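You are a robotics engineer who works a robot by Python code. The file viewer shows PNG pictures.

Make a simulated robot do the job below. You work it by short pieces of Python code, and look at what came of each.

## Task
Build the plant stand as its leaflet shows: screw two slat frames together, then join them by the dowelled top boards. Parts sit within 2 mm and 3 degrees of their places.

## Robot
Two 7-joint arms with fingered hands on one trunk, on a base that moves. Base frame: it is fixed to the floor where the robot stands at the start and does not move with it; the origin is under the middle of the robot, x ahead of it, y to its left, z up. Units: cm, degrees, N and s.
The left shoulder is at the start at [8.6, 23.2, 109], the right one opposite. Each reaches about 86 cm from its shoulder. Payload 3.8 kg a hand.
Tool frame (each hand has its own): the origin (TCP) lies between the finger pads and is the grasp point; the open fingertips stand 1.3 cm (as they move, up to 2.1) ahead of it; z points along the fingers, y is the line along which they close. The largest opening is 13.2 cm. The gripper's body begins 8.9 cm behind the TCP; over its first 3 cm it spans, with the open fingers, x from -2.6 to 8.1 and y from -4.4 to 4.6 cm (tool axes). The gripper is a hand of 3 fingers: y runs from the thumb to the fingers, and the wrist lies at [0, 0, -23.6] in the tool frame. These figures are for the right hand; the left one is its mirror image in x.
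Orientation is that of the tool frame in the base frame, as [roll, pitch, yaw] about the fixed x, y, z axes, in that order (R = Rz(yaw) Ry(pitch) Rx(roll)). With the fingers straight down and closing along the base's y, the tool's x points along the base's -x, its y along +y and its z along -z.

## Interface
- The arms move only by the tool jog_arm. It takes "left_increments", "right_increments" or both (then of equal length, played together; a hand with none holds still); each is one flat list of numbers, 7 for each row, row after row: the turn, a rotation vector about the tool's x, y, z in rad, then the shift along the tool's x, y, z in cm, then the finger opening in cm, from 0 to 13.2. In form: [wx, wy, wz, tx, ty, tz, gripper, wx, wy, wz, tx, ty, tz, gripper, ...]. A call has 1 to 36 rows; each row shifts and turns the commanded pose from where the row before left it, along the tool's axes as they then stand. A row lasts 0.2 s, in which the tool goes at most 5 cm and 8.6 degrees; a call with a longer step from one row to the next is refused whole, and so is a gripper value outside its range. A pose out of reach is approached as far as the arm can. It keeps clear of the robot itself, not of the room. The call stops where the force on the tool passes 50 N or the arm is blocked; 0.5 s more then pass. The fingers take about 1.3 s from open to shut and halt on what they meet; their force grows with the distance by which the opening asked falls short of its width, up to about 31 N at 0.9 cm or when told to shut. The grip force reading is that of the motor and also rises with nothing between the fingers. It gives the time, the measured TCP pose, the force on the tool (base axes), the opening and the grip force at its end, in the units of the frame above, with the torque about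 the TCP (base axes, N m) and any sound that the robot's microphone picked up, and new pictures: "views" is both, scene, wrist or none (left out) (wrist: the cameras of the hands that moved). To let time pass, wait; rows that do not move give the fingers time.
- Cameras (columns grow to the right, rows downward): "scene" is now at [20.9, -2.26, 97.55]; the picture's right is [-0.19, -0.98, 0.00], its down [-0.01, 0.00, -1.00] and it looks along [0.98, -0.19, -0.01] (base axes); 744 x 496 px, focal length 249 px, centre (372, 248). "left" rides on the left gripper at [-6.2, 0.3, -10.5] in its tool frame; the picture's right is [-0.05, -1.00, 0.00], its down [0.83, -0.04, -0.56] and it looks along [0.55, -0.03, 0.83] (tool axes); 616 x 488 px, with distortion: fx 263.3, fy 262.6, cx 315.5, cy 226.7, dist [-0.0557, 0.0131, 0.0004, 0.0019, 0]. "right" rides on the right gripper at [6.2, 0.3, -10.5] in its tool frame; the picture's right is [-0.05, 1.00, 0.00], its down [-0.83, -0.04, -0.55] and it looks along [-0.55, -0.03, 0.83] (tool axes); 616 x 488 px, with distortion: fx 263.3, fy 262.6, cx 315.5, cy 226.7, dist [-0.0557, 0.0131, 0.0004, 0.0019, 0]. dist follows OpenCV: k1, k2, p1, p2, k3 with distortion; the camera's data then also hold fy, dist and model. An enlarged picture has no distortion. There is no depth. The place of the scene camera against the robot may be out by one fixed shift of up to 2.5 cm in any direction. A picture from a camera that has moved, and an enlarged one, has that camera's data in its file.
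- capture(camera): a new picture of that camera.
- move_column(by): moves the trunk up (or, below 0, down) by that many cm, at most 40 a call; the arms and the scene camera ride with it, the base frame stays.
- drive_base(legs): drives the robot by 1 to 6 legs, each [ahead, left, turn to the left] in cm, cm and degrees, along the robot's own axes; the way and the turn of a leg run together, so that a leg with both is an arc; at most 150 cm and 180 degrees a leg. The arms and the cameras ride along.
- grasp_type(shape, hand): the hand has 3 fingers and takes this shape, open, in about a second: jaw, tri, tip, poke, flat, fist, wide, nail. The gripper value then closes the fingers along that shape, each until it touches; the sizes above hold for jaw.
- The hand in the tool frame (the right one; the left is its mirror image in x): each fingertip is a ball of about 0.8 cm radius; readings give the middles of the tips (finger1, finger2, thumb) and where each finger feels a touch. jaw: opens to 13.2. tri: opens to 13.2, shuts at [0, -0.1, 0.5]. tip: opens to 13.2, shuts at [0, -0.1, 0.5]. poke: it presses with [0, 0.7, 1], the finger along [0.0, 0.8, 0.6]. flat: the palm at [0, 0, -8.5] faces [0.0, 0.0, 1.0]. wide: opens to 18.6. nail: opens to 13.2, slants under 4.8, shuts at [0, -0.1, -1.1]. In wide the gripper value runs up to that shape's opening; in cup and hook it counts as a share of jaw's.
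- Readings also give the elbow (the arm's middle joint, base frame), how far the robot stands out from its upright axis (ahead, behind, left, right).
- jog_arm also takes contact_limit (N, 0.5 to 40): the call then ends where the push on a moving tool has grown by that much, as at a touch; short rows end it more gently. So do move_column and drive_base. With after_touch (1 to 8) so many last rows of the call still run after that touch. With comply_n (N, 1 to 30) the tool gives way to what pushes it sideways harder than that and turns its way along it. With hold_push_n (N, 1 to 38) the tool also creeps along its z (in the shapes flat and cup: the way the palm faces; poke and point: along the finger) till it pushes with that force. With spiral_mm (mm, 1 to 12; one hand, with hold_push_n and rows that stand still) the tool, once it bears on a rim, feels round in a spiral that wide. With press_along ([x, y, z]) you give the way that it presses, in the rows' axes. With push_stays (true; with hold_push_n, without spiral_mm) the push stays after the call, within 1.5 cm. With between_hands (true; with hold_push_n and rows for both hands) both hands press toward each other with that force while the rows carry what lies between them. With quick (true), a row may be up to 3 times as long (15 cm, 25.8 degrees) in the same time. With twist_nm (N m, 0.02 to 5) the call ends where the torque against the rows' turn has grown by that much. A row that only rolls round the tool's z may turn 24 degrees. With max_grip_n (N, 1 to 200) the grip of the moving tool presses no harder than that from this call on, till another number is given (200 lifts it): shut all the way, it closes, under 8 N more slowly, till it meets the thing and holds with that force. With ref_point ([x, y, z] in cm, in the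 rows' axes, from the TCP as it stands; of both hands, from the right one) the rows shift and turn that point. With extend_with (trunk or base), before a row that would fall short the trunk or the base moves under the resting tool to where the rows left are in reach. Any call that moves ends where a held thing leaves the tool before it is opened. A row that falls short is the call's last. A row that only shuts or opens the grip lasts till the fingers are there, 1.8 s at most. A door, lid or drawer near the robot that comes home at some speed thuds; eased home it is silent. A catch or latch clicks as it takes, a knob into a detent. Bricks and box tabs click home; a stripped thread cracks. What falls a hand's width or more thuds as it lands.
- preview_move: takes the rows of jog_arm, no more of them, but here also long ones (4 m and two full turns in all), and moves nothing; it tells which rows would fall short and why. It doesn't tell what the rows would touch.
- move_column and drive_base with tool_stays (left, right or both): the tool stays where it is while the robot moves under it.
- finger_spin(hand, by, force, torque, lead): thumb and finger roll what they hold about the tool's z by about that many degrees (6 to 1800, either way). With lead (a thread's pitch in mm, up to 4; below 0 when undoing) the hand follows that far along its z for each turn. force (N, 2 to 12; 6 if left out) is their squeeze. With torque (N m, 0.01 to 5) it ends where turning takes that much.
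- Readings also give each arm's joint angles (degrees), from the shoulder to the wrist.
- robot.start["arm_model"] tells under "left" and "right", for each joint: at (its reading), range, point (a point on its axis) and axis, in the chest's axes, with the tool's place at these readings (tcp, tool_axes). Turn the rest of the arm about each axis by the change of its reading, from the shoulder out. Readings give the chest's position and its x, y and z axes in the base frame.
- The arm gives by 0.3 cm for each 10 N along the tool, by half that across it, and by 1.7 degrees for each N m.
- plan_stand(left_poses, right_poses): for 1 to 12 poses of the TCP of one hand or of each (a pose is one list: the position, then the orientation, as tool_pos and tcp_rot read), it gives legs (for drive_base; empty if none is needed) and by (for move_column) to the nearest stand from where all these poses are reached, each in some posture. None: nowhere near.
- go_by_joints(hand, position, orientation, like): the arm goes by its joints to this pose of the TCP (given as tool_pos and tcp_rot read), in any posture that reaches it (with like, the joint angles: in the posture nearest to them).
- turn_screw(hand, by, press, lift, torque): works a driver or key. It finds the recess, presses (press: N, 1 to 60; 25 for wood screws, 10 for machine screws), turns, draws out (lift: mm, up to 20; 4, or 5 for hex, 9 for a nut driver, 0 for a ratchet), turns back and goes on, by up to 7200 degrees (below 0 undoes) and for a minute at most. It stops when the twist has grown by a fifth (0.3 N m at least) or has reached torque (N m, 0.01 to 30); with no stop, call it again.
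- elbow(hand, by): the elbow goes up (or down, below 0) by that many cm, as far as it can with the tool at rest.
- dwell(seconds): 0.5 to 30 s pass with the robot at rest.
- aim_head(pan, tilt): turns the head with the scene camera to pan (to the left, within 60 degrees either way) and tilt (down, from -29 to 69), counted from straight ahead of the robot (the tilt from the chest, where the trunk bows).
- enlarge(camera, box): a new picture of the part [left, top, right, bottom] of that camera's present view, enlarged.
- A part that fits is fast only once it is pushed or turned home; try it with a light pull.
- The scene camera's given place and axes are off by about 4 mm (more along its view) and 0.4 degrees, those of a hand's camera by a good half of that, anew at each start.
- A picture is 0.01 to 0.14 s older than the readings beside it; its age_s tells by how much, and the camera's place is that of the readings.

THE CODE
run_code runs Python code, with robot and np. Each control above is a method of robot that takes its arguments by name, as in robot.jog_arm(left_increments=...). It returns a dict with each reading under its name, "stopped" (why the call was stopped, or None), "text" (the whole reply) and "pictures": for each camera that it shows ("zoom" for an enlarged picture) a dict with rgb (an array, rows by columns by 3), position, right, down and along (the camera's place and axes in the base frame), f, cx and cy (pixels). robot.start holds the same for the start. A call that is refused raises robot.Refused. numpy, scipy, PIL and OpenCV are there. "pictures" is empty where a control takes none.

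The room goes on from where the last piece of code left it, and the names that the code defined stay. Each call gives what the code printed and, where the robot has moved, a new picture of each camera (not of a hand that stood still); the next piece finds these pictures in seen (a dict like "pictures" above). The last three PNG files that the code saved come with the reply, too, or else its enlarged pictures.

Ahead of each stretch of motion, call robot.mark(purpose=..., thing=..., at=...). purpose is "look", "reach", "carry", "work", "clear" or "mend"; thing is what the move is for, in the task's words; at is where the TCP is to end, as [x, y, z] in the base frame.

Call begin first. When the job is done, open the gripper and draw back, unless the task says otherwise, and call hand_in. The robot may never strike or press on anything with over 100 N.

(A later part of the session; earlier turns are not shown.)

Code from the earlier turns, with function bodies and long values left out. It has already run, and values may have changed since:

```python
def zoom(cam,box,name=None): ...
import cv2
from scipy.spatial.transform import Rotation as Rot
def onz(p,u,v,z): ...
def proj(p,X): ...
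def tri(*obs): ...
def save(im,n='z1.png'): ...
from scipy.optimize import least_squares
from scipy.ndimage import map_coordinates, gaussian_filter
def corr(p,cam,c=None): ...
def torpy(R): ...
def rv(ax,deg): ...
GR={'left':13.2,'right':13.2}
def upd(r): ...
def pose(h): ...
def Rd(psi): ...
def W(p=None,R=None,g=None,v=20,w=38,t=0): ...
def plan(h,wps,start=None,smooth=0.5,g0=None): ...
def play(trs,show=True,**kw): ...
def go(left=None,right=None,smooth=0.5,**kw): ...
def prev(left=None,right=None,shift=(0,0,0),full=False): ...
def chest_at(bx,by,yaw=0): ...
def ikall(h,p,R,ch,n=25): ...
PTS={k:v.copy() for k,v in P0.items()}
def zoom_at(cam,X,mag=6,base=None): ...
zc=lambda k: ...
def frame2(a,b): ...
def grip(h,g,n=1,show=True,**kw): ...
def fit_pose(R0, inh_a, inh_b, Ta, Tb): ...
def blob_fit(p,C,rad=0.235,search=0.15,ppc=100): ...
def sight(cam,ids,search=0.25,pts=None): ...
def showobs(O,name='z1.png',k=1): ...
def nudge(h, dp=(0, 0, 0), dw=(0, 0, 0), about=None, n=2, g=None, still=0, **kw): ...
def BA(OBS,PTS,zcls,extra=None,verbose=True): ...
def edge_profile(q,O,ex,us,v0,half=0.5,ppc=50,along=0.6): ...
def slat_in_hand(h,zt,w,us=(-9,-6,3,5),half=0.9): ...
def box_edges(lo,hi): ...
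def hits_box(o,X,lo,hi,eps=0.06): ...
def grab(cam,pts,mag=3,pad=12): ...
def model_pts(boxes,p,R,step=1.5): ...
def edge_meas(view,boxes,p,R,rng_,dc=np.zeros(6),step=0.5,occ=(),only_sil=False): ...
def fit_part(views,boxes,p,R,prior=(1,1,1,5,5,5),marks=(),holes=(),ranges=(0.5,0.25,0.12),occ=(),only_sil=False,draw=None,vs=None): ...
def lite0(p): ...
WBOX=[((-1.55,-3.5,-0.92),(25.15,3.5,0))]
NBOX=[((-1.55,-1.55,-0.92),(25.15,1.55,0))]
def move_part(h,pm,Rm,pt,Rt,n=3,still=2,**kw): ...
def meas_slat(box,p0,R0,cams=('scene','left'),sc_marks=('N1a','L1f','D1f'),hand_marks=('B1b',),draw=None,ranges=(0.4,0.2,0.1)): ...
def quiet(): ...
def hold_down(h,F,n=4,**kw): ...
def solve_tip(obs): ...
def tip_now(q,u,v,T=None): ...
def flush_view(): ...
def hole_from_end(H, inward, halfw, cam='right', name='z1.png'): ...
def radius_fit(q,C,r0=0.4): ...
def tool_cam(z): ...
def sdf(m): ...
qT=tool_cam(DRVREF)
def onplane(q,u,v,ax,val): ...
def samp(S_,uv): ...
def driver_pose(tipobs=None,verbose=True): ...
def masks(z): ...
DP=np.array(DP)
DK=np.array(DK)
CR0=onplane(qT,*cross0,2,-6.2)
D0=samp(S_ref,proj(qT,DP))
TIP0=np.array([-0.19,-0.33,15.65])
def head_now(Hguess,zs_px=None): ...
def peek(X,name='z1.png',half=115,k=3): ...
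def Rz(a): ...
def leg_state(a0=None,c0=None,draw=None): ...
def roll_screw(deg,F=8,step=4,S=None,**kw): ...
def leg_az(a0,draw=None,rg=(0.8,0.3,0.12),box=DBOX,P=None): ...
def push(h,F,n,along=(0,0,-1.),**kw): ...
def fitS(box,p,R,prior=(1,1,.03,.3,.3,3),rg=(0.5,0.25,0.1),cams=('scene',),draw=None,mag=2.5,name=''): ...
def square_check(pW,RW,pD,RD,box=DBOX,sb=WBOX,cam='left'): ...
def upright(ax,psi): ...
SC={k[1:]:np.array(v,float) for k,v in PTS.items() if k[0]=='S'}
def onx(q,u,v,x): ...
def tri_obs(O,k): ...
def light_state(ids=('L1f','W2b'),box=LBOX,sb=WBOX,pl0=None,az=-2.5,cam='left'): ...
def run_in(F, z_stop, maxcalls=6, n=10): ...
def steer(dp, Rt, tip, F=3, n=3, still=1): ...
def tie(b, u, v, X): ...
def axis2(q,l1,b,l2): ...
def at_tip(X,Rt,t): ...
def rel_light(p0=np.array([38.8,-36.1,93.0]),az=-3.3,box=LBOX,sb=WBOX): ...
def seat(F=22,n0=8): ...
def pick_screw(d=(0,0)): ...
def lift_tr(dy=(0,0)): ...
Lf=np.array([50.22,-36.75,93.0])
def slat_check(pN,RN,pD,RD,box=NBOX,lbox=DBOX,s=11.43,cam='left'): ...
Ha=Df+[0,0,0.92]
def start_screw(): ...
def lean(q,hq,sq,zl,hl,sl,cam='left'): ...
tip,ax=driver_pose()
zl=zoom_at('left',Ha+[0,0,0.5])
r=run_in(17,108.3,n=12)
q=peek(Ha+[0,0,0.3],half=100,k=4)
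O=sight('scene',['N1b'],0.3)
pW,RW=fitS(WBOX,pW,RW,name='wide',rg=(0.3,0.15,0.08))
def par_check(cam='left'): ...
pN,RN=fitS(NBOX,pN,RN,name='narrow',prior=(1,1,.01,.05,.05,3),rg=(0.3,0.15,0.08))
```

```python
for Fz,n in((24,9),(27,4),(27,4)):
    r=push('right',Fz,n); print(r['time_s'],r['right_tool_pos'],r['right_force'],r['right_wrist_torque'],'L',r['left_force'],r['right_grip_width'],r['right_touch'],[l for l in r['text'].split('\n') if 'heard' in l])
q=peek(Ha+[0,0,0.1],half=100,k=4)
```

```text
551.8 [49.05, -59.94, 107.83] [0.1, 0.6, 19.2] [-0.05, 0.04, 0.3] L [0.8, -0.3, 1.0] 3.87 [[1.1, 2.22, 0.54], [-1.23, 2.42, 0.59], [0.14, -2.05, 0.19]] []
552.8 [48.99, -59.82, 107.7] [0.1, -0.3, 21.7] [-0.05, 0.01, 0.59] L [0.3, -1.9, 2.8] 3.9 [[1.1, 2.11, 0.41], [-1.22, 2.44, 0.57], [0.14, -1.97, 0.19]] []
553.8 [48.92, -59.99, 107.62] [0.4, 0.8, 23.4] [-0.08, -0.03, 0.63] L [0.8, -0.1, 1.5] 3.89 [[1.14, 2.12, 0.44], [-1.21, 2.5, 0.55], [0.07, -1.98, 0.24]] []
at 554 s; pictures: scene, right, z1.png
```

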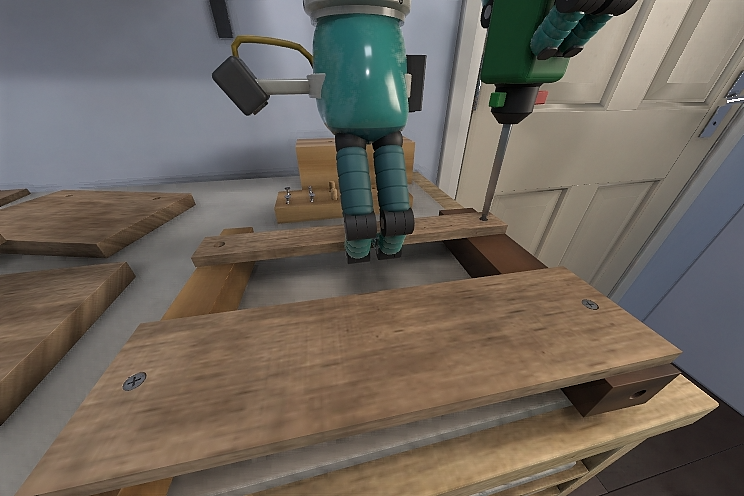

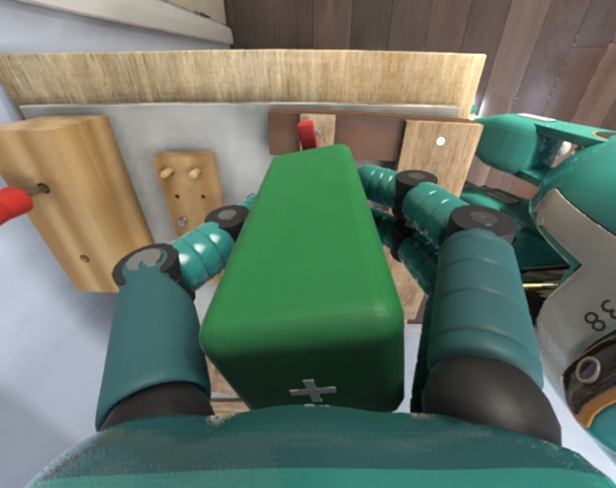

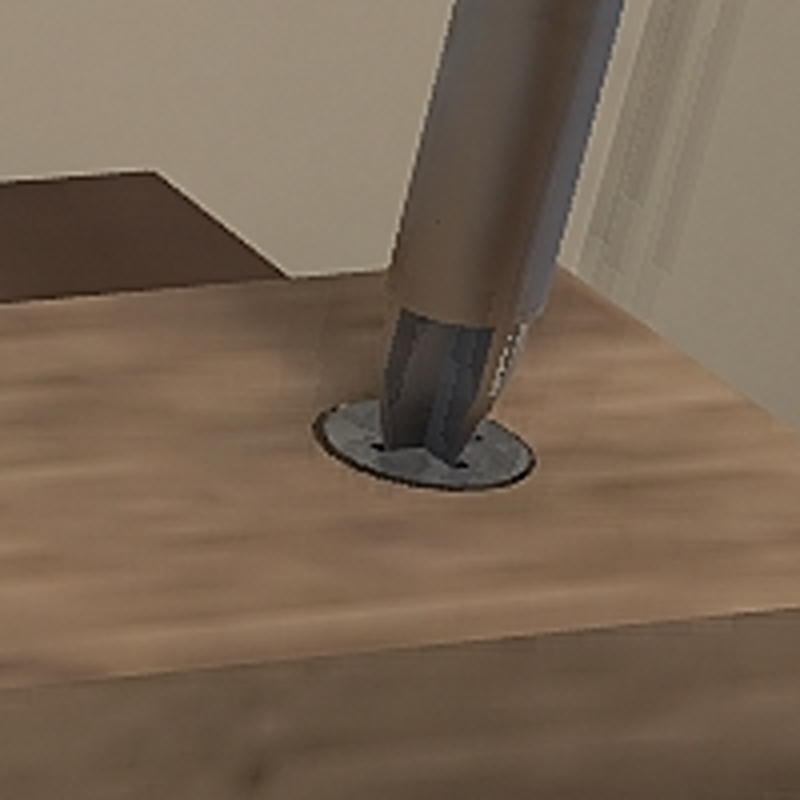

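```python
robot.mark(purpose='clear',thing='screw',at=[48.95,-60.0,110.5])
p,R=pose('right'); r=go(right=[W(p+[0,0,3.6],R,0,v=6)],smooth=0.2)
print(CR0,TIP0,DP.shape)
pW,RW=fitS(WBOX,pW,RW,name='wide',rg=(0.4,0.15,0.08)); pN,RN=fitS(NBOX,pN,RN,name='narrow',prior=(1,1,.01,.05,.05,3),rg=(0.3,0.15,0.08))
a,b=par_check()
z=zoom('right',[190,100,420,420],'z1.png')
```

```text
t=555.2 stopped=None
 right pos [48.9, -60.13, 109.95] rot [179.7, -1.2, -90.0] F [-0.1, 0.1, -3.6] T [0.03, -0.01, 0.0] w 3.85 gf 30.5 q [99.8, 66.3, -68.4, 106.1, -72.8, 98.5, 63.5] elb [33.18, -84.58, 128.96]
  right joints allow a turn about the tool's z of: [110.0, -230.0]
  left_touch: [[-1.09, 1.4, -0.88], [1.24, 1.49, -0.84], [0.03, -1.55, -0.84]]
  right_touch: [[1.04, 2.14, 0.47], [-1.2, 2.41, 0.62], [0.1, -1.94, 0.19]]
  right err [-0.02 -0.14 -1.27] 0.97 deg
[-0.28 -0.02 -6.2 ] [-0.19 -0.33 15.65] (162, 3)
fit n [177] mad [0.003] sd [0.02 0.03 0.02 0.08 0.11 0.06] view corr [[0.0, 0.0, 0.0, -0.0, -0.0, 0.0]]
wide [ 37.42 -59.3   93.94] [-0.01  0.04 86.2 ]
fit n [144] mad [0.007] sd [0.03 0.03 0.01 0.05 0.05 0.1 ] view corr [[-0.0, -0.0, -0.0, 0.0, -0.0, 0.0]]
narrow [ 48.84 -60.22  93.92] [ 0.05  0.02 86.19]
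fit n [79] mad [0.005] sd [0.01 0.05 0.02 0.08 0.05 0.03] view corr [[0.0, -0.0, 0.0, 0.0, -0.0, -0.0]]
fit n [53] mad [0.007] sd [0.02 0.04 0.02 0.09 0.05 0.09] view corr [[0.0, -0.0, 0.0, 0.0, 0.0, 0.0]]
narrow 86.28 wide 86.39 gap 11.42152548256109 11.466156519778467
at 555 s; pictures: scene, right, z2.png, z1.png
```

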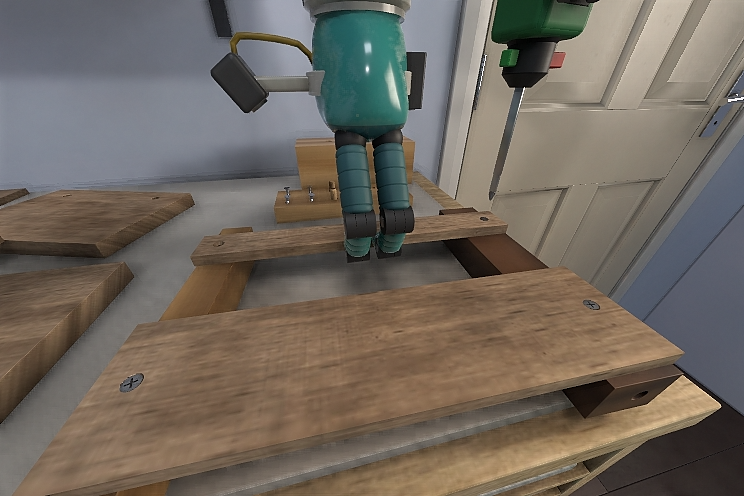

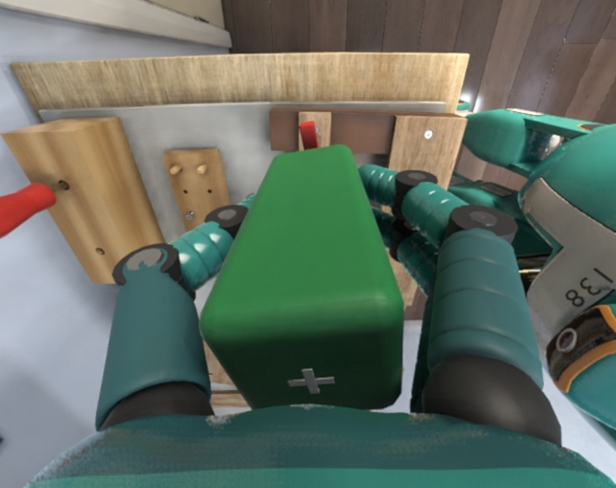

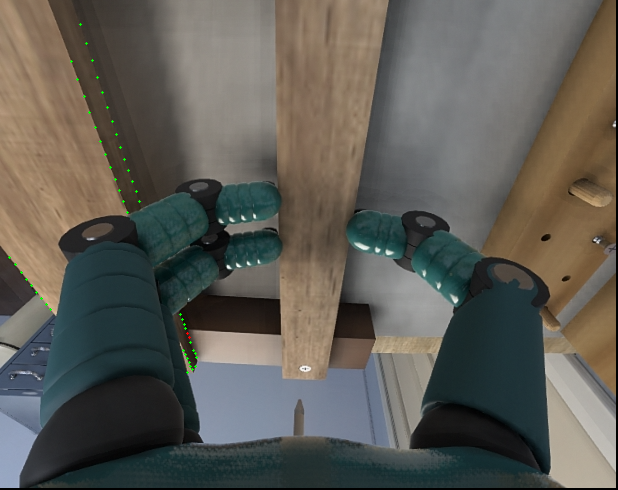

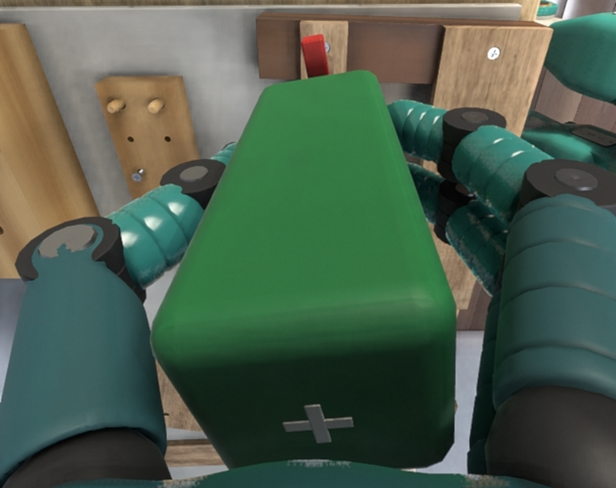

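```python
DX=np.array([0.2,0.2,-1.7,0,-1,-5.])
def driver_pose(verbose=True):
    global DX
    z=zoom('right',[190,100,420,420]); qq=dict(qT); qq.update(f=z['f'],cx=z['cx'],cy=z['cy']); qq.pop('fy',None)
    if 'fy' in z: qq['fy']=z['fy']
    def tf(x,X): return Rot.from_rotvec(np.radians(x[3:])).apply(X-[0,0,.5])+[0,0,.5]+x[:3]
    f=cv2.GaussianBlur(z['rgb'].astype(np.float32),(0,0),0.7); r_,g_,b_=f[...,0],f[...,1],f[...,2]
    gm=((g_-b_)>0.2*g_+1)&((g_-r_)>0.25*g_+1); rm=(r_>1.9*g_)&(r_>1.9*b_)&(r_>50); S_=[]
    for m,seed in((gm,(310,220)),(rm,(315,55))):
        m=cv2.morphologyEx(m.astype(np.uint8),cv2.MORPH_OPEN,np.ones((3,3),np.uint8)); n,lab=cv2.connectedComponents(m)
        ys,xs=np.nonzero(m); i=np.argmin((xs-seed[0])**2+(ys-seed[1])**2); m=(lab==lab[ys[i],xs[i]]).astype(np.uint8)
        c=max(cv2.findContours(m,cv2.RETR_EXTERNAL,cv2.CHAIN_APPROX_NONE)[0],key=len); m=np.zeros_like(m); cv2.fillPoly(m,[c],1); S_.append(sdf(m))
    k=z['f']/qT['f']; x=DX.copy(); cr=None
    for it in range(2):
        ok=proj(qq,tf(x,DP))[:,1]<445; u,v=proj(qq,tf(x,CR0))[0]
        if v<440:
            u0,v0=int(u-50),int(v-38); w=r_[v0:min(v0+76,458),u0:u0+100]; th=(np.median(w)+np.percentile(w,99))/2; n,lab,st,cen=cv2.connectedComponentsWithStats((w>th).astype(np.uint8))
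            i=1+np.argmin(np.hypot(*(cen[1:]-[50,38]).T)+1000*(st[1:,4]<250)); cr=cen[i]+[u0,v0]
        def res(x):
            uv=proj(qq,tf(x,DP)); e=np.zeros(len(DP))
            for j in(0,1): e[DK==j]=map_coordinates(S_[j],[uv[DK==j,1],uv[DK==j,0]],order=1,mode='nearest')
            r=[((e-D0*k)/1.5)[ok],(x-[0,0,-1.5,0,0,0])/[.3,.3,2,5,5,8]]
            if cr is not None: r.append((proj(qq,tf(x,CR0))[0]-cr)/0.5)
            return np.concatenate(r)
        s=least_squares(res,x,loss='soft_l1',x_scale=0.1); x=s.x
    DX=x; tip=tf(x,TIP0); ax=tip-tf(x,CR0); ax/=np.linalg.norm(ax)
    if verbose: print('driver shift',x,'tip',tip,'axis deg',np.degrees(ax[:2]),'rms',np.sqrt(np.mean(s.fun**2)).round(2),'cross',cr is not None)
    return tip,ax
tip,ax=driver_pose(); p,R=pose('right'); print(p+R@tip,R@ax)
q=peek(p+R@tip,half=100,k=4); zl=zoom_at('left',p+R@tip); save(zl['rgb'],'z2.png'); zs=zoom('scene',[470,40,580,210],'z3.png')
```

```text
driver shift [ 0.26  0.17 -1.61 -1.13 -0.61 -5.62] tip [-0.11  0.17 14.04] axis deg [-0.4   0.32] rms 0.95 cross True
[ 48.66 -60.31  95.92] [-0.01 -0.01 -1.  ]
at 555 s; pictures: z1.png, z2.png, z3.png
```

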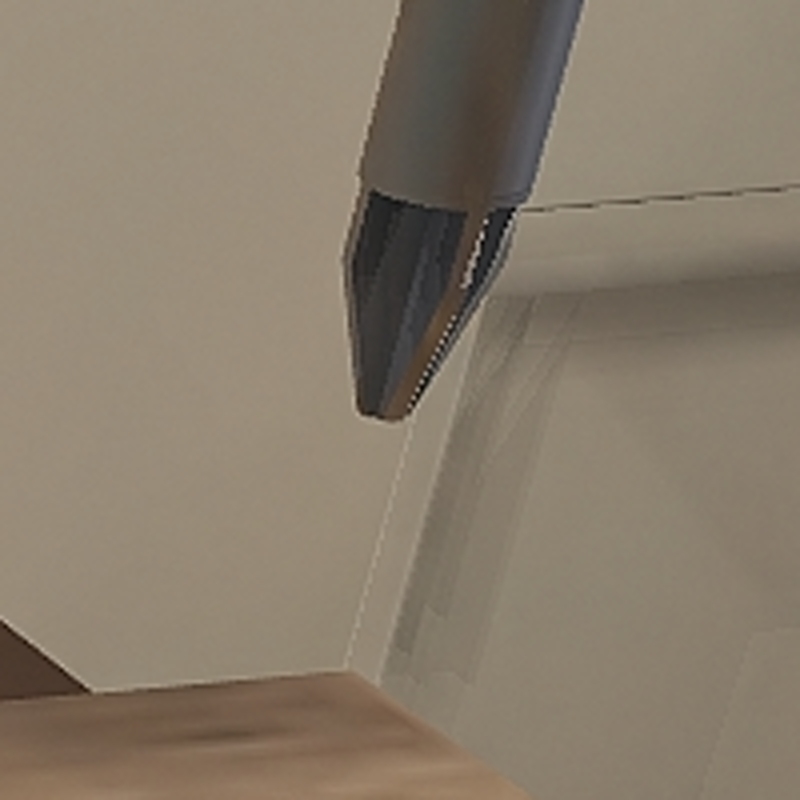

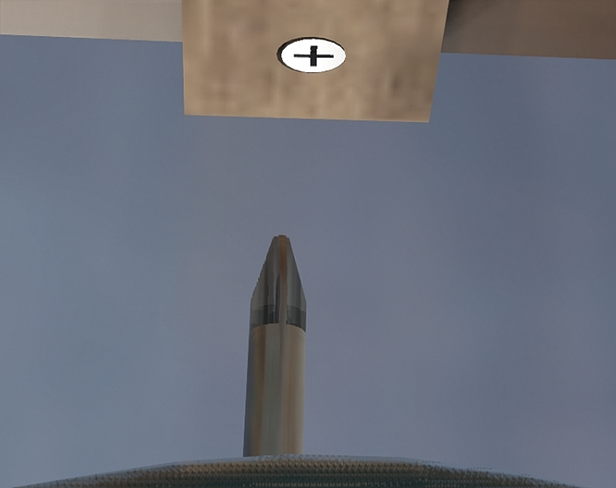

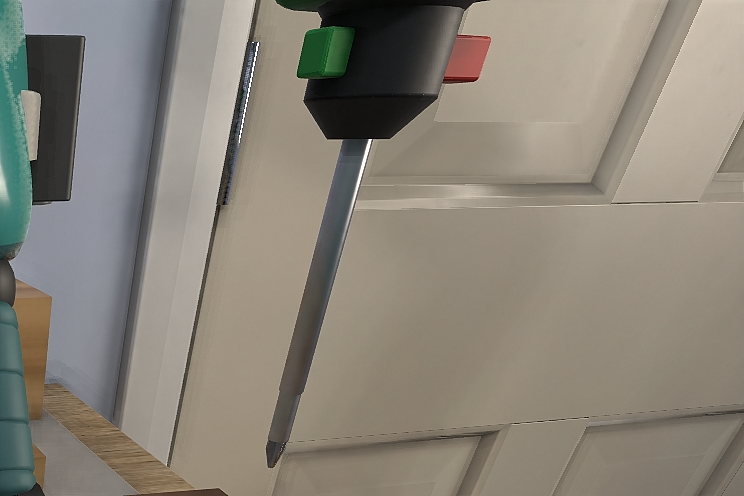

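```python
robot.mark(purpose='reach',thing='screw',at=[64.9,-50.5,107.6])
p,R=pose('left'); pr,Rr=pose('right'); Rt=upright(ax,270); S=SC['b3']
RH=rv([1,0,0],-30)@Rd(266.5); print(RH[:,2]); HP=np.array([40.0,-36.2,95.9])
wl=[W(None,None,4.3,t=0.6),W(p+[0,0,3.0],None,4.3,v=10),W(HP+[0,0.5,3.2],RH,4.3,v=16,w=30)]
wr=[W([57,-59,110.5],Rt,0,v=14),W(S+[0,-0.5,1.9]-Rt@tip,Rt,0,v=14),W(S+[0,0,0.7]-Rt@tip,Rt,0,v=5)]
prev(left=wl,right=wr)
r=go(left=wl,right=wr,smooth=0.4,max_grip_n=200)
q=peek(S+[0,0,0.4],half=80,k=4); zr=zoom('right',[262,85,365,166],'z2.png')
```

```text
[-0.   -0.5  -0.87]
every row is in reach
left fingertips at the last pose, as now bent (base frame): [[38.0, -34.1, 99.3], [37.8, -36.1, 100.6], [42.3, -35.2, 100.2]]
right fingertips at the last pose, as now bent (base frame): [[62.4, -51.7, 107.2], [62.1, -49.3, 107.0], [67.5, -50.5, 107.4]]
t=558.1 stopped=None
 left pos [39.93, -35.68, 99.08] rot [-178.1, -30.0, -94.0] F [-0.1, -0.6, 0.2] T [0.02, -0.01, -0.01] w 4.04 gf 0.0 q [66.1, 59.1, -49.7, 130.1, -88.8, 71.7, 77.8] elb [32.86, 4.43, 114.02]
 right pos [64.89, -50.54, 107.67] rot [-179.7, -0.4, -90.1] F [-0.1, 0.5, -3.2] T [0.03, -0.02, 0.01] w 3.85 gf 31.0 q [104.2, 33.1, -73.5, 52.2, -82.5, 98.2, 41.8] elb [40.81, -67.97, 126.57]
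  left joints allow a turn about the tool's z of: [250.0, -90.0]
  right joints allow a turn about the tool's z of: [130.0, -210.0]
  right_touch: [[1.09, 2.07, 0.51], [-1.24, 2.46, 0.68], [0.08, -2.02, 0.24]]
  left err [-0.07  0.02 -0.02] 0.12 deg
  right err [-0.09 -0.02 -0.1 ] 0.10 deg
at 558 s; pictures: scene, right, left, z1.png, z2.png
```

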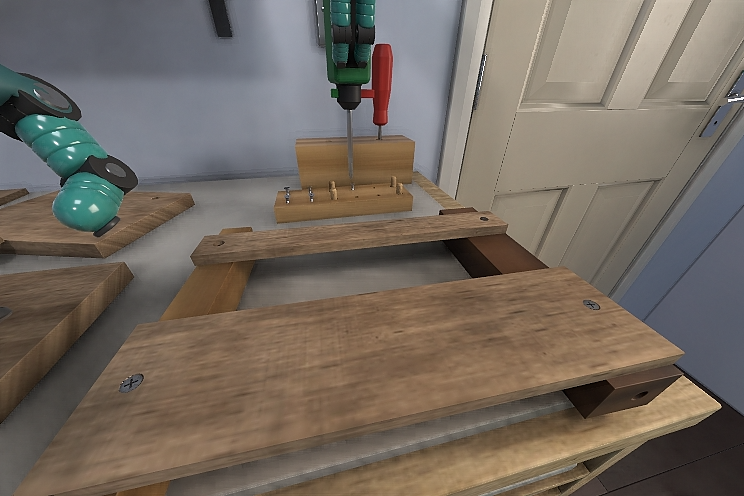

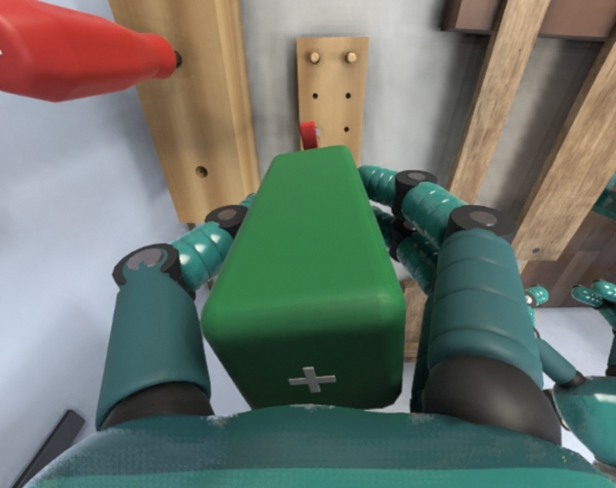

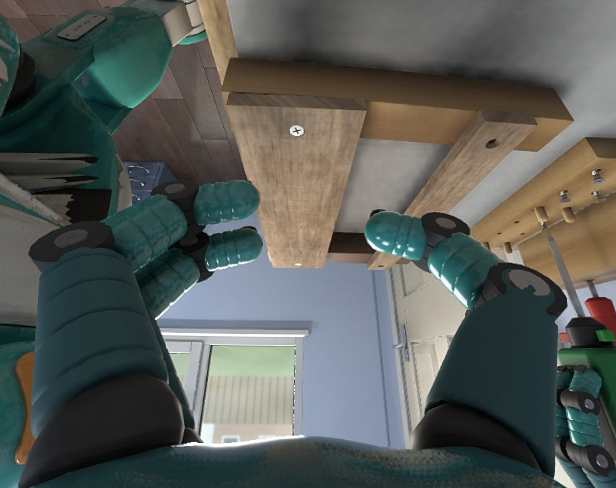

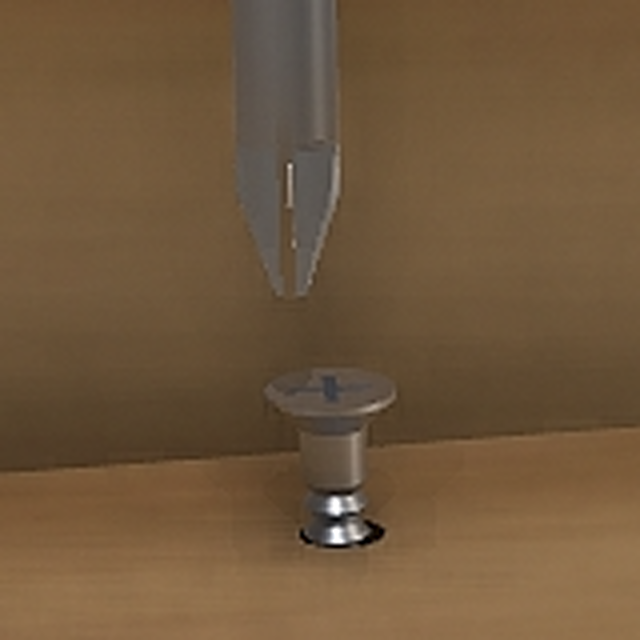

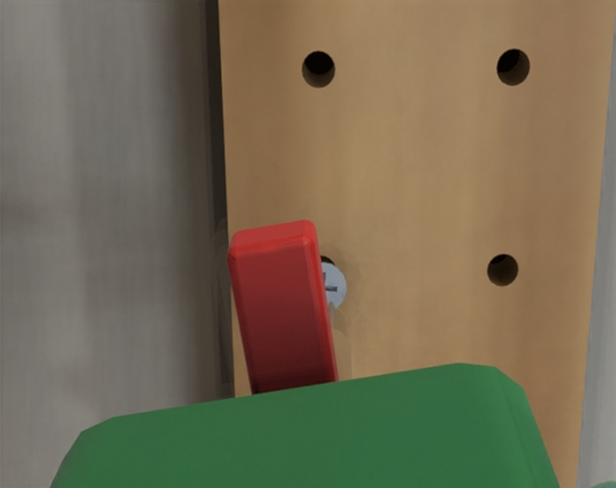

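```python
r=nudge('right',(0.15,-0.24,-0.3),n=2,show=False)
r=pick_screw()
q=peek(S+[0,0,0.2],half=80,k=4,name='z2.png')
r=upd(robot.grasp_type(shape='jaw',hand='left')); GR['left']=13.2
robot.mark(purpose='carry',thing='screw',at=[52.0,-36.8,111.0])
tl=plan('left',[W(HP+[0,0.3,2.5],RH,0,t=1.0),W(HP+[0,0,0.3],RH,0,v=5)],smooth=0.3)
r=play({'right':lift_tr(),'left':tl}); print(r['left_fingertips'])
q=peek(S+[0,0,3.0],half=110,k=3)
```

```text
touch 106.83 seated [64.99, -50.73, 106.78] [-0.1, -0.3, 5.3] [-0.02, 0.04, 0.02]
t=566.0 stopped=None
 right pos [65.31, -50.66, 110.73] rot [-179.8, -0.4, -89.9] F [0.1, -1.2, -3.0] T [0.02, 0.01, 0.0] w 3.75 gf 30.6 q [107.1, 32.2, -73.1, 47.7, -81.9, 101.1, 39.3] elb [40.79, -66.62, 128.18]
 left pos [40.1, -36.29, 96.47] rot [-177.5, -29.9, -94.1] F [0.4, -0.3, -0.1] T [0.03, 0.0, 0.01] w 5.31 gf 0.2 q [63.7, 57.4, -52.2, 129.7, -93.7, 70.0, 77.5] elb [32.47, 4.22, 112.34]
  left joints allow a turn about the tool's z of: [250.0, -90.0]
  right joints allow a turn about the tool's z of: [130.0, -210.0]
  right_touch: [[1.11, 2.1, 0.53], [-1.22, 2.29, 0.64], [0.05, -2.02, 0.28]]
  right err [ 0.3   0.05 -0.43] 0.24 deg
  left err [ 0.1  -0.09  0.27] 0.46 deg
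[[-1.19, 3.1, 0.46], [1.12, 3.22, 0.49], [-0.05, -3.93, 0.4]]
at 566 s; pictures: scene, right, left, z2.png, z1.png
```

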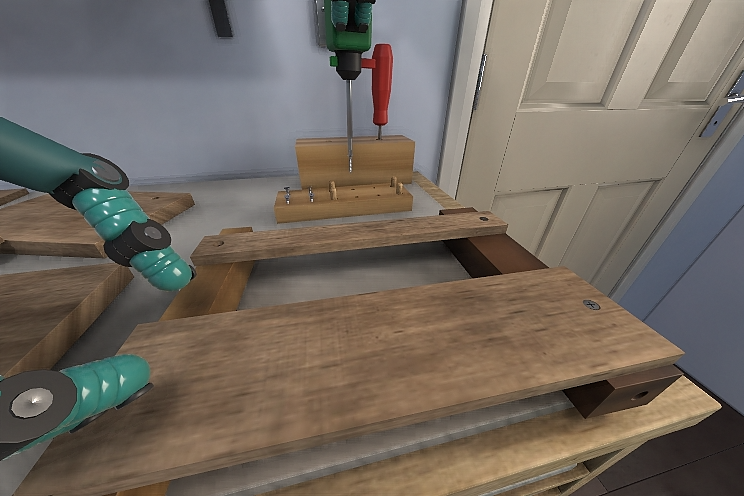

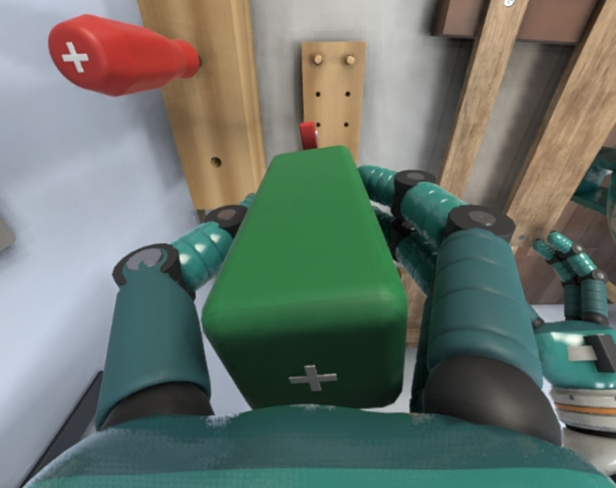

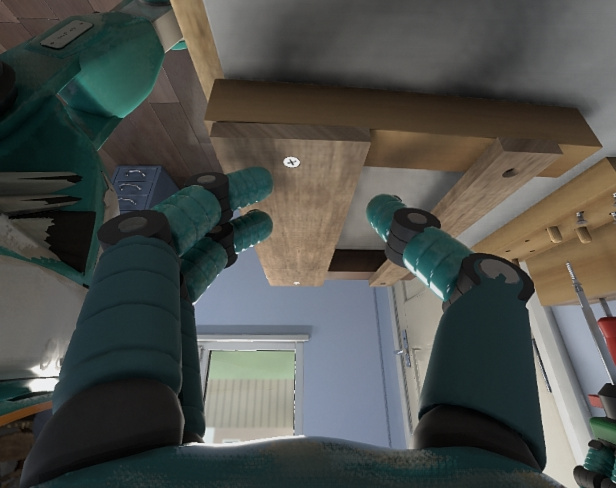

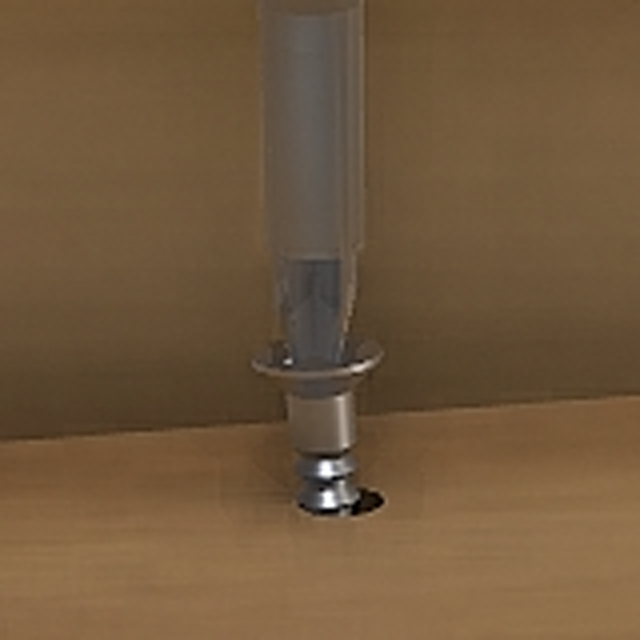

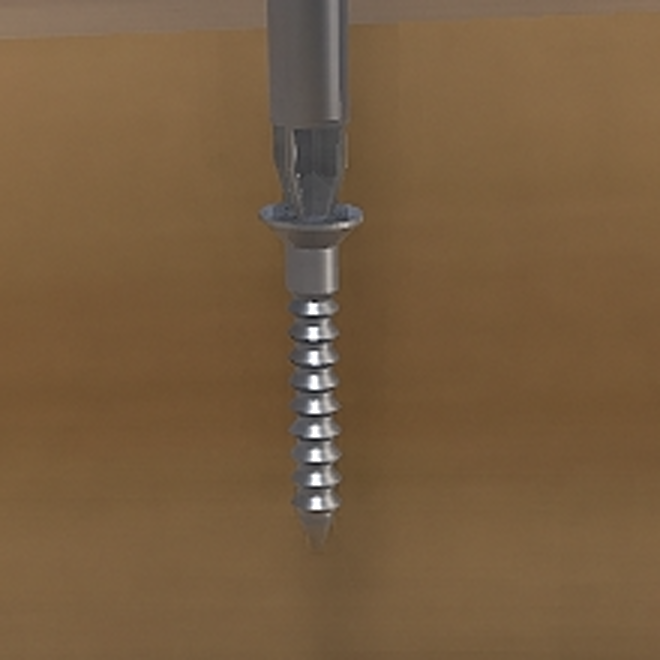

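```python
robot.mark(purpose='work',thing='frame',at=[40.0,-36.2,95.6])
GR['left']=0; r=hold_down('left',8,n=4,max_grip_n=10)
robot.mark(purpose='carry',thing='screw',at=[52.0,-36.7,111.0])
PTS['N1b']=pN+RN@[23.55,0,0]; O=sight('scene',['N1b'],0.3)+sight('left',['N1b'],0.4); Hb=O[0]['X']; print([o['X'] for o in O],tri_obs(O,'N1b'))
tip,ax=driver_pose(); PT=tip+2.2*ax; Rt=upright(ax,270)
wr=[W([56,-49.5,111.3],Rt,0,v=16),W([52.5,-45,111.3],Rt,0,v=16),W(Hb+[1.6,0,0.8]-Rt@PT,Rt,0,v=14)]
prev(right=wr)
r=go(right=wr,smooth=0.5)
zr=zoom_at('right',Hb); save(zr['rgb'],'z2.png'); q=peek(Hb+[0.8,0,0.5],half=120,k=3); zl=zoom_at('left',Hb+[0.8,0,0.3]); save(zl['rgb'],'z3.png')
```

```text
t=567.9 stopped=None
 left pos [39.78, -36.3, 95.78] rot [-177.8, -30.0, -94.2] F [-5.7, 1.2, 12.9] T [0.12, 0.17, 0.07] w 0.00 gf 3.1 q [62.7, 57.2, -52.8, 129.6, -94.6, 69.5, 77.0] elb [32.33, 4.28, 111.85]
  left joints allow a turn about the tool's z of: [250.0, -100.0]
  left_still pressing with: 8
  left_touch: [[-1.62, 0.62, 1.41], -, -]
  right_touch: [[1.08, 2.06, 0.46], [-1.17, 2.24, 0.57], [0.14, -2.01, 0.35]]
[array([ 50.4 , -36.71,  93.91]), array([ 50.16, -36.7 ,  93.91])] (array([ 50.23, -36.76,  93.94]), [0.063, 0.063])
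driver shift [ 0.27  0.17 -1.58 -0.48 -1.29 -4.59] tip [-0.28 -0.01 14.06] axis deg [-1.09 -0.31] rms 0.95 cross True
every row is in reach
right fingertips at the last pose, as now bent (base frame): [[49.5, -37.9, 110.6], [49.3, -35.5, 110.5], [54.7, -36.7, 110.8]]
t=571.4 stopped=None
 right pos [52.21, -36.81, 111.14] rot [179.7, -1.2, -90.0] F [-0.7, -0.2, -3.1] T [-0.05, -0.02, -0.04] w 3.75 gf 31.4 q [110.9, 26.7, -70.5, 73.3, -75.9, 99.7, 71.8] elb [40.25, -62.87, 129.54]
  right joints allow a turn about the tool's z of: [100.0, -240.0]
  left_still pressing with: 8
  left_touch: [[-1.49, 0.31, 1.22], -, -]
  right_touch: [[1.1, 2.02, 0.57], [-1.28, 2.32, 0.57], [0.0, -2.04, 0.19]]
  right err [ 0.14 -0.08  0.16] 0.11 deg
at 571 s; pictures: scene, right, left, z2.png, z1.png, z3.png
```

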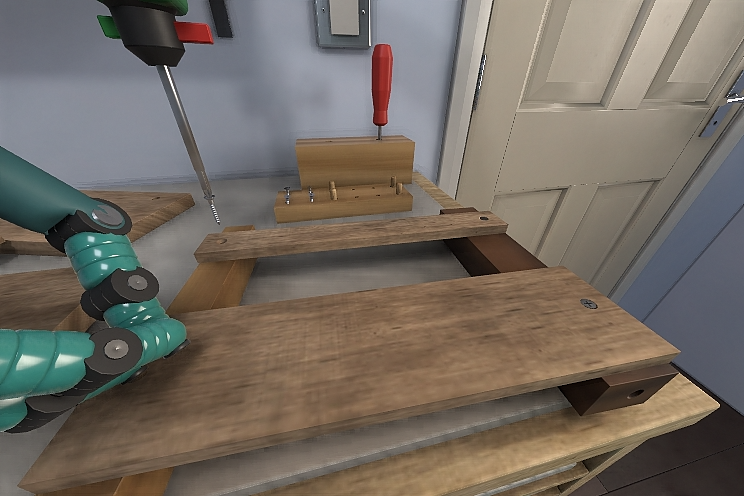

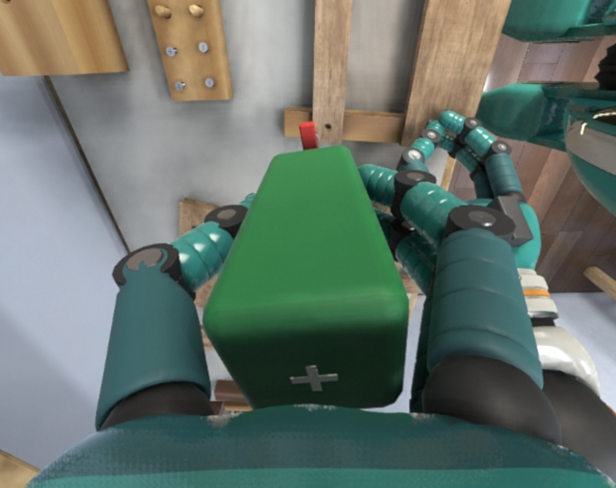

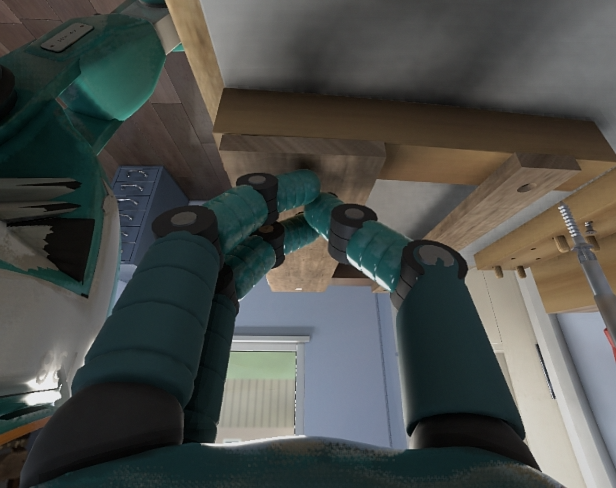

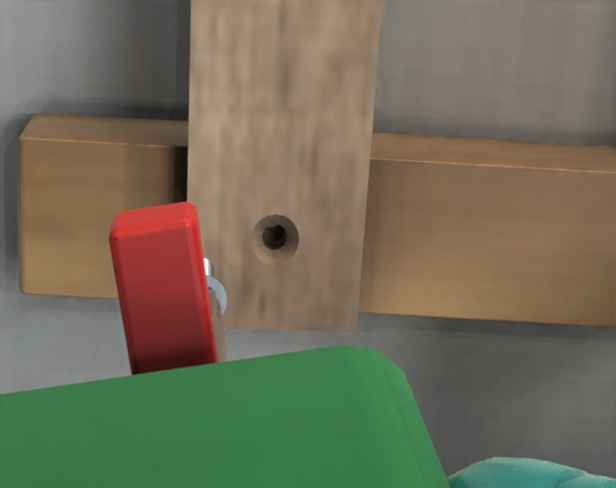

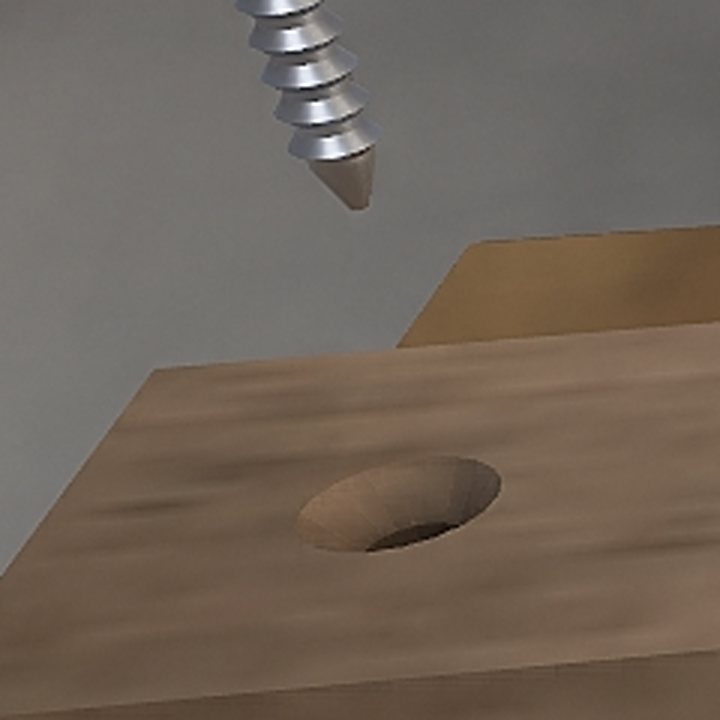

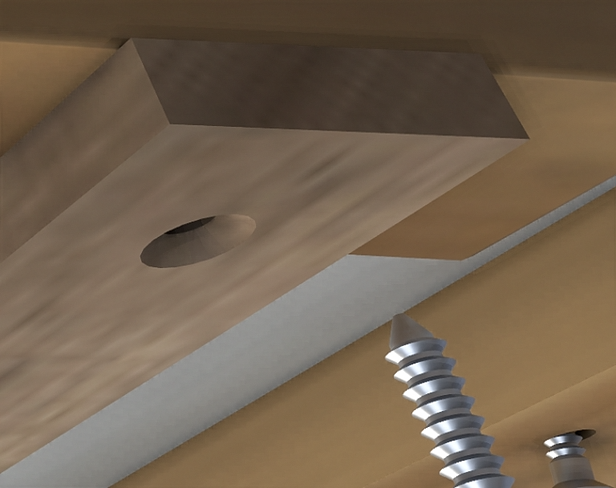

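```python
Hb=np.array([50.4,-36.7,93.92])
print(pose('right'),pose('left'))
q=peek(Hb+[0.9,0,0.9],'z1.png')
zl=zoom_at('left',Hb+[0.9,0,0.9],mag=5); save(zl['rgb'],'z2.png')
zr=zoom_at('right',Hb,mag=6); save(cv2.resize(zr['rgb'],None,fx=1,fy=1),'z3.png')
```

```text
(array([ 52.21, -36.81, 111.14]), array([[ 0.  , -1.  , -0.01],
       [-1.  ,  0.  , -0.02],
       [ 0.02,  0.01, -1.  ]])) (array([ 39.85, -36.3 ,  95.58]), array([[-0.06, -1.  , -0.  ],
       [-0.86,  0.05, -0.5 ],
       [ 0.5 , -0.03, -0.87]]))
at 571 s; pictures: z1.png, z2.png, z3.png
```

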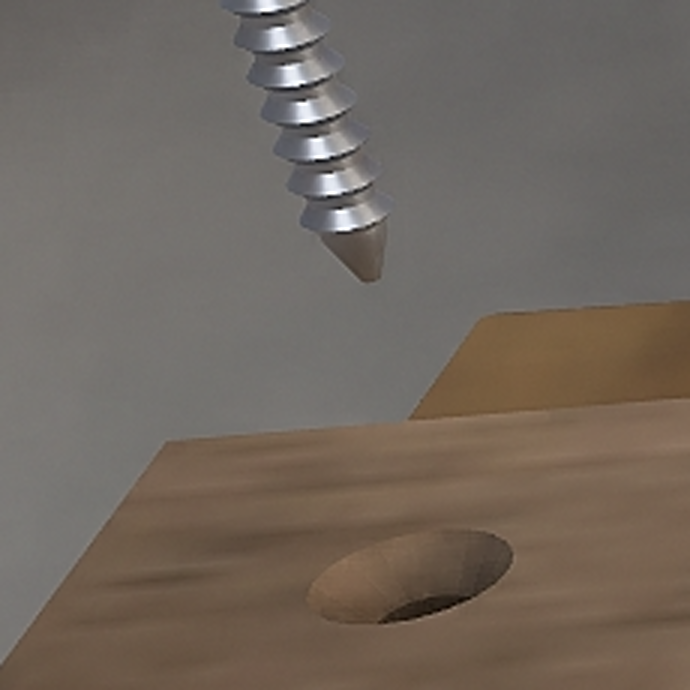

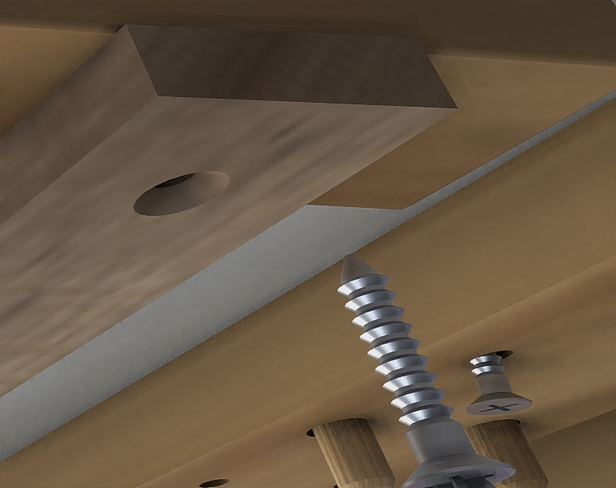

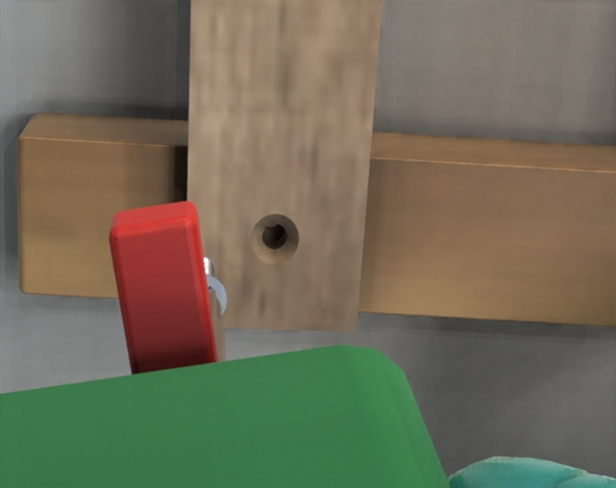

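```python
H=onz(q,410,577,93.92); b=tie(corr(zl,'left'),181.5,193.5,H)
P,e=tri((q,371,281),(b,349,255)); print('H',H,'P',P,e,'P-H',P-H)
print('left H',onz(corr(zl,'left'),181.5,193.5,93.92),'right H',onz(corr(zr,'right'),275,239,93.92))
br=tie(corr(zr,'right'),275,239,H)
k=10; u0,v0=245,209
im=cv2.resize(zr['rgb'][v0:v0+60,u0:u0+60],None,fx=k,fy=k,interpolation=cv2.INTER_CUBIC).astype(np.float32)
im=(255*(im/255).clip(0,1)**0.55).astype(np.uint8)
th=np.linspace(0,2*np.pi,40)
for z_,r_,c in((93.92,0.42,(255,0,0)),(93.0,0.13,(0,255,0)),(93.0,0.22,(0,0,255))):
    X=np.c_[H[0]+r_*np.cos(th),H[1]+r_*np.sin(th),np.full(40,z_)]
    uv=proj(br,X); uv=(uv-[u0,v0]+.5)*k-.5
    for u,v in uv: cv2.circle(im,(int(u),int(v)),1,c,-1)
save(im,'z1.png')
```

```text
H [ 50.73 -36.81  93.92] P [ 52.   -36.64  94.82] [0.005, 0.005] P-H [1.27 0.17 0.9 ]
left H [ 50.61 -37.03  93.92] right H [ 50.96 -36.86  93.92]
at 571 s; pictures: z1.png
```

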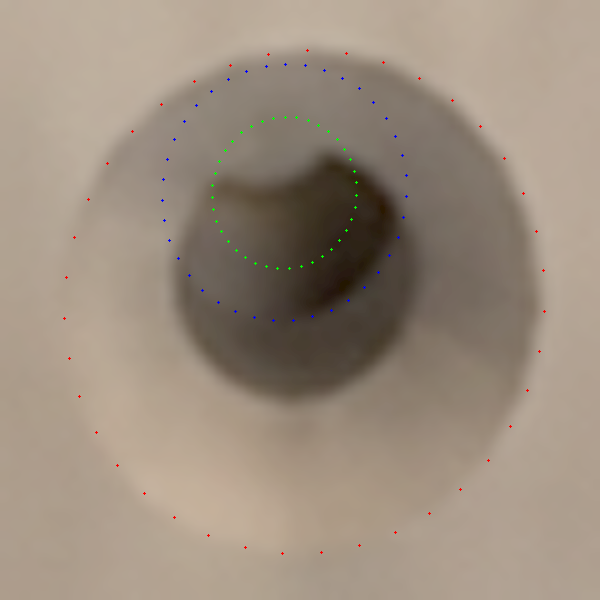

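```python
p,R=pose('right')
robot.mark(purpose='carry',thing='screw',at=[float(p[0]-1.27),float(p[1]-0.17),float(p[2]-2.05)])
tr=[(p+np.array(d),R,0) for d in((0,0,0),(-0.5,-0.07,-0.1),(-1.05,-0.14,-0.35),(-1.27,-0.17,-0.75))]
r=play({'right':tr})
q=peek(H+[0,0,0.9],'z1.png',half=115)
zl=zoom_at('left',H+[0,0,0.9],mag=5); save(zl['rgb'],'z2.png')
```

```text
t=572.2 stopped=None
 right pos [50.82, -37.01, 110.36] rot [179.8, -1.1, -90.0] F [-0.1, 0.1, -2.6] T [0.0, 0.02, 0.01] w 3.75 gf 31.3 q [110.0, 28.0, -70.5, 77.9, -75.9, 98.7, 74.9] elb [40.52, -64.03, 129.31]
  right joints allow a turn about the tool's z of: [100.0, -240.0]
  left_still pressing with: 8
  left_touch: [[-1.49, 0.3, 1.18], -, -]
  right_touch: [[1.05, 2.07, 0.53], [-1.21, 2.36, 0.68], [-0.02, -1.96, 0.28]]
  right err [-0.12 -0.03 -0.03] 0.14 deg
at 572 s; pictures: scene, right, z1.png, z2.png
```

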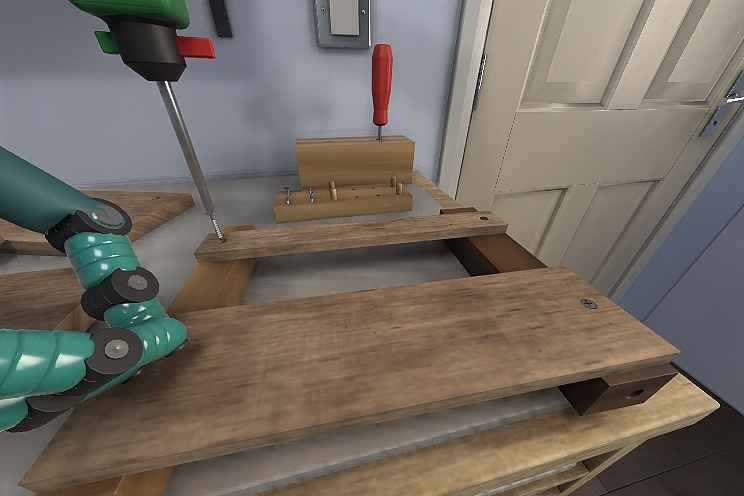

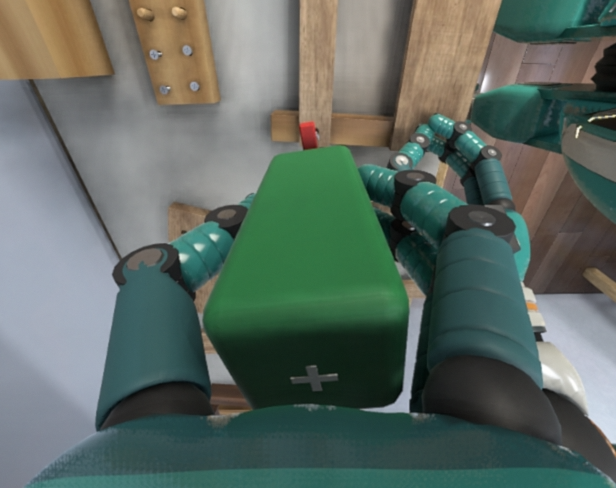

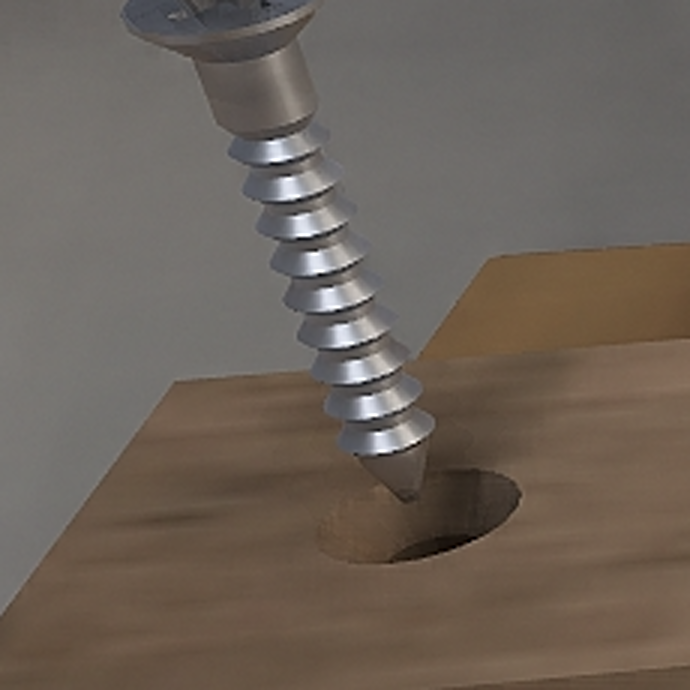

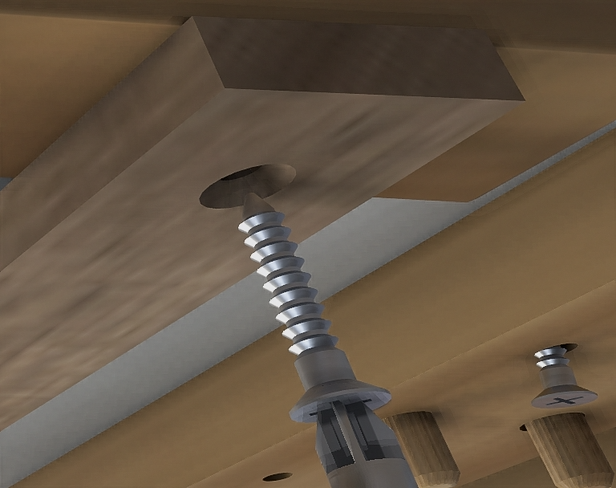

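```python
H=onz(q,419.5,515.5,93.92); b=tie(corr(zl,'left'),248,186,H)
P,e=tri((q,411,499),(b,250,192)); print('H',H,'P',P,e,'P-H',P-H)
a=lean(q,(256,88),(386,440),zl,(322,362),(261,223))
```

```text
H [ 50.77 -36.82  93.92] P [ 50.76 -36.81  94.01] [0.006, 0.006] P-H [-0.01  0.01  0.09]
axis [ 0.   -0.01  1.  ]
at 572 s; pictures: none, as the robot has not moved
```

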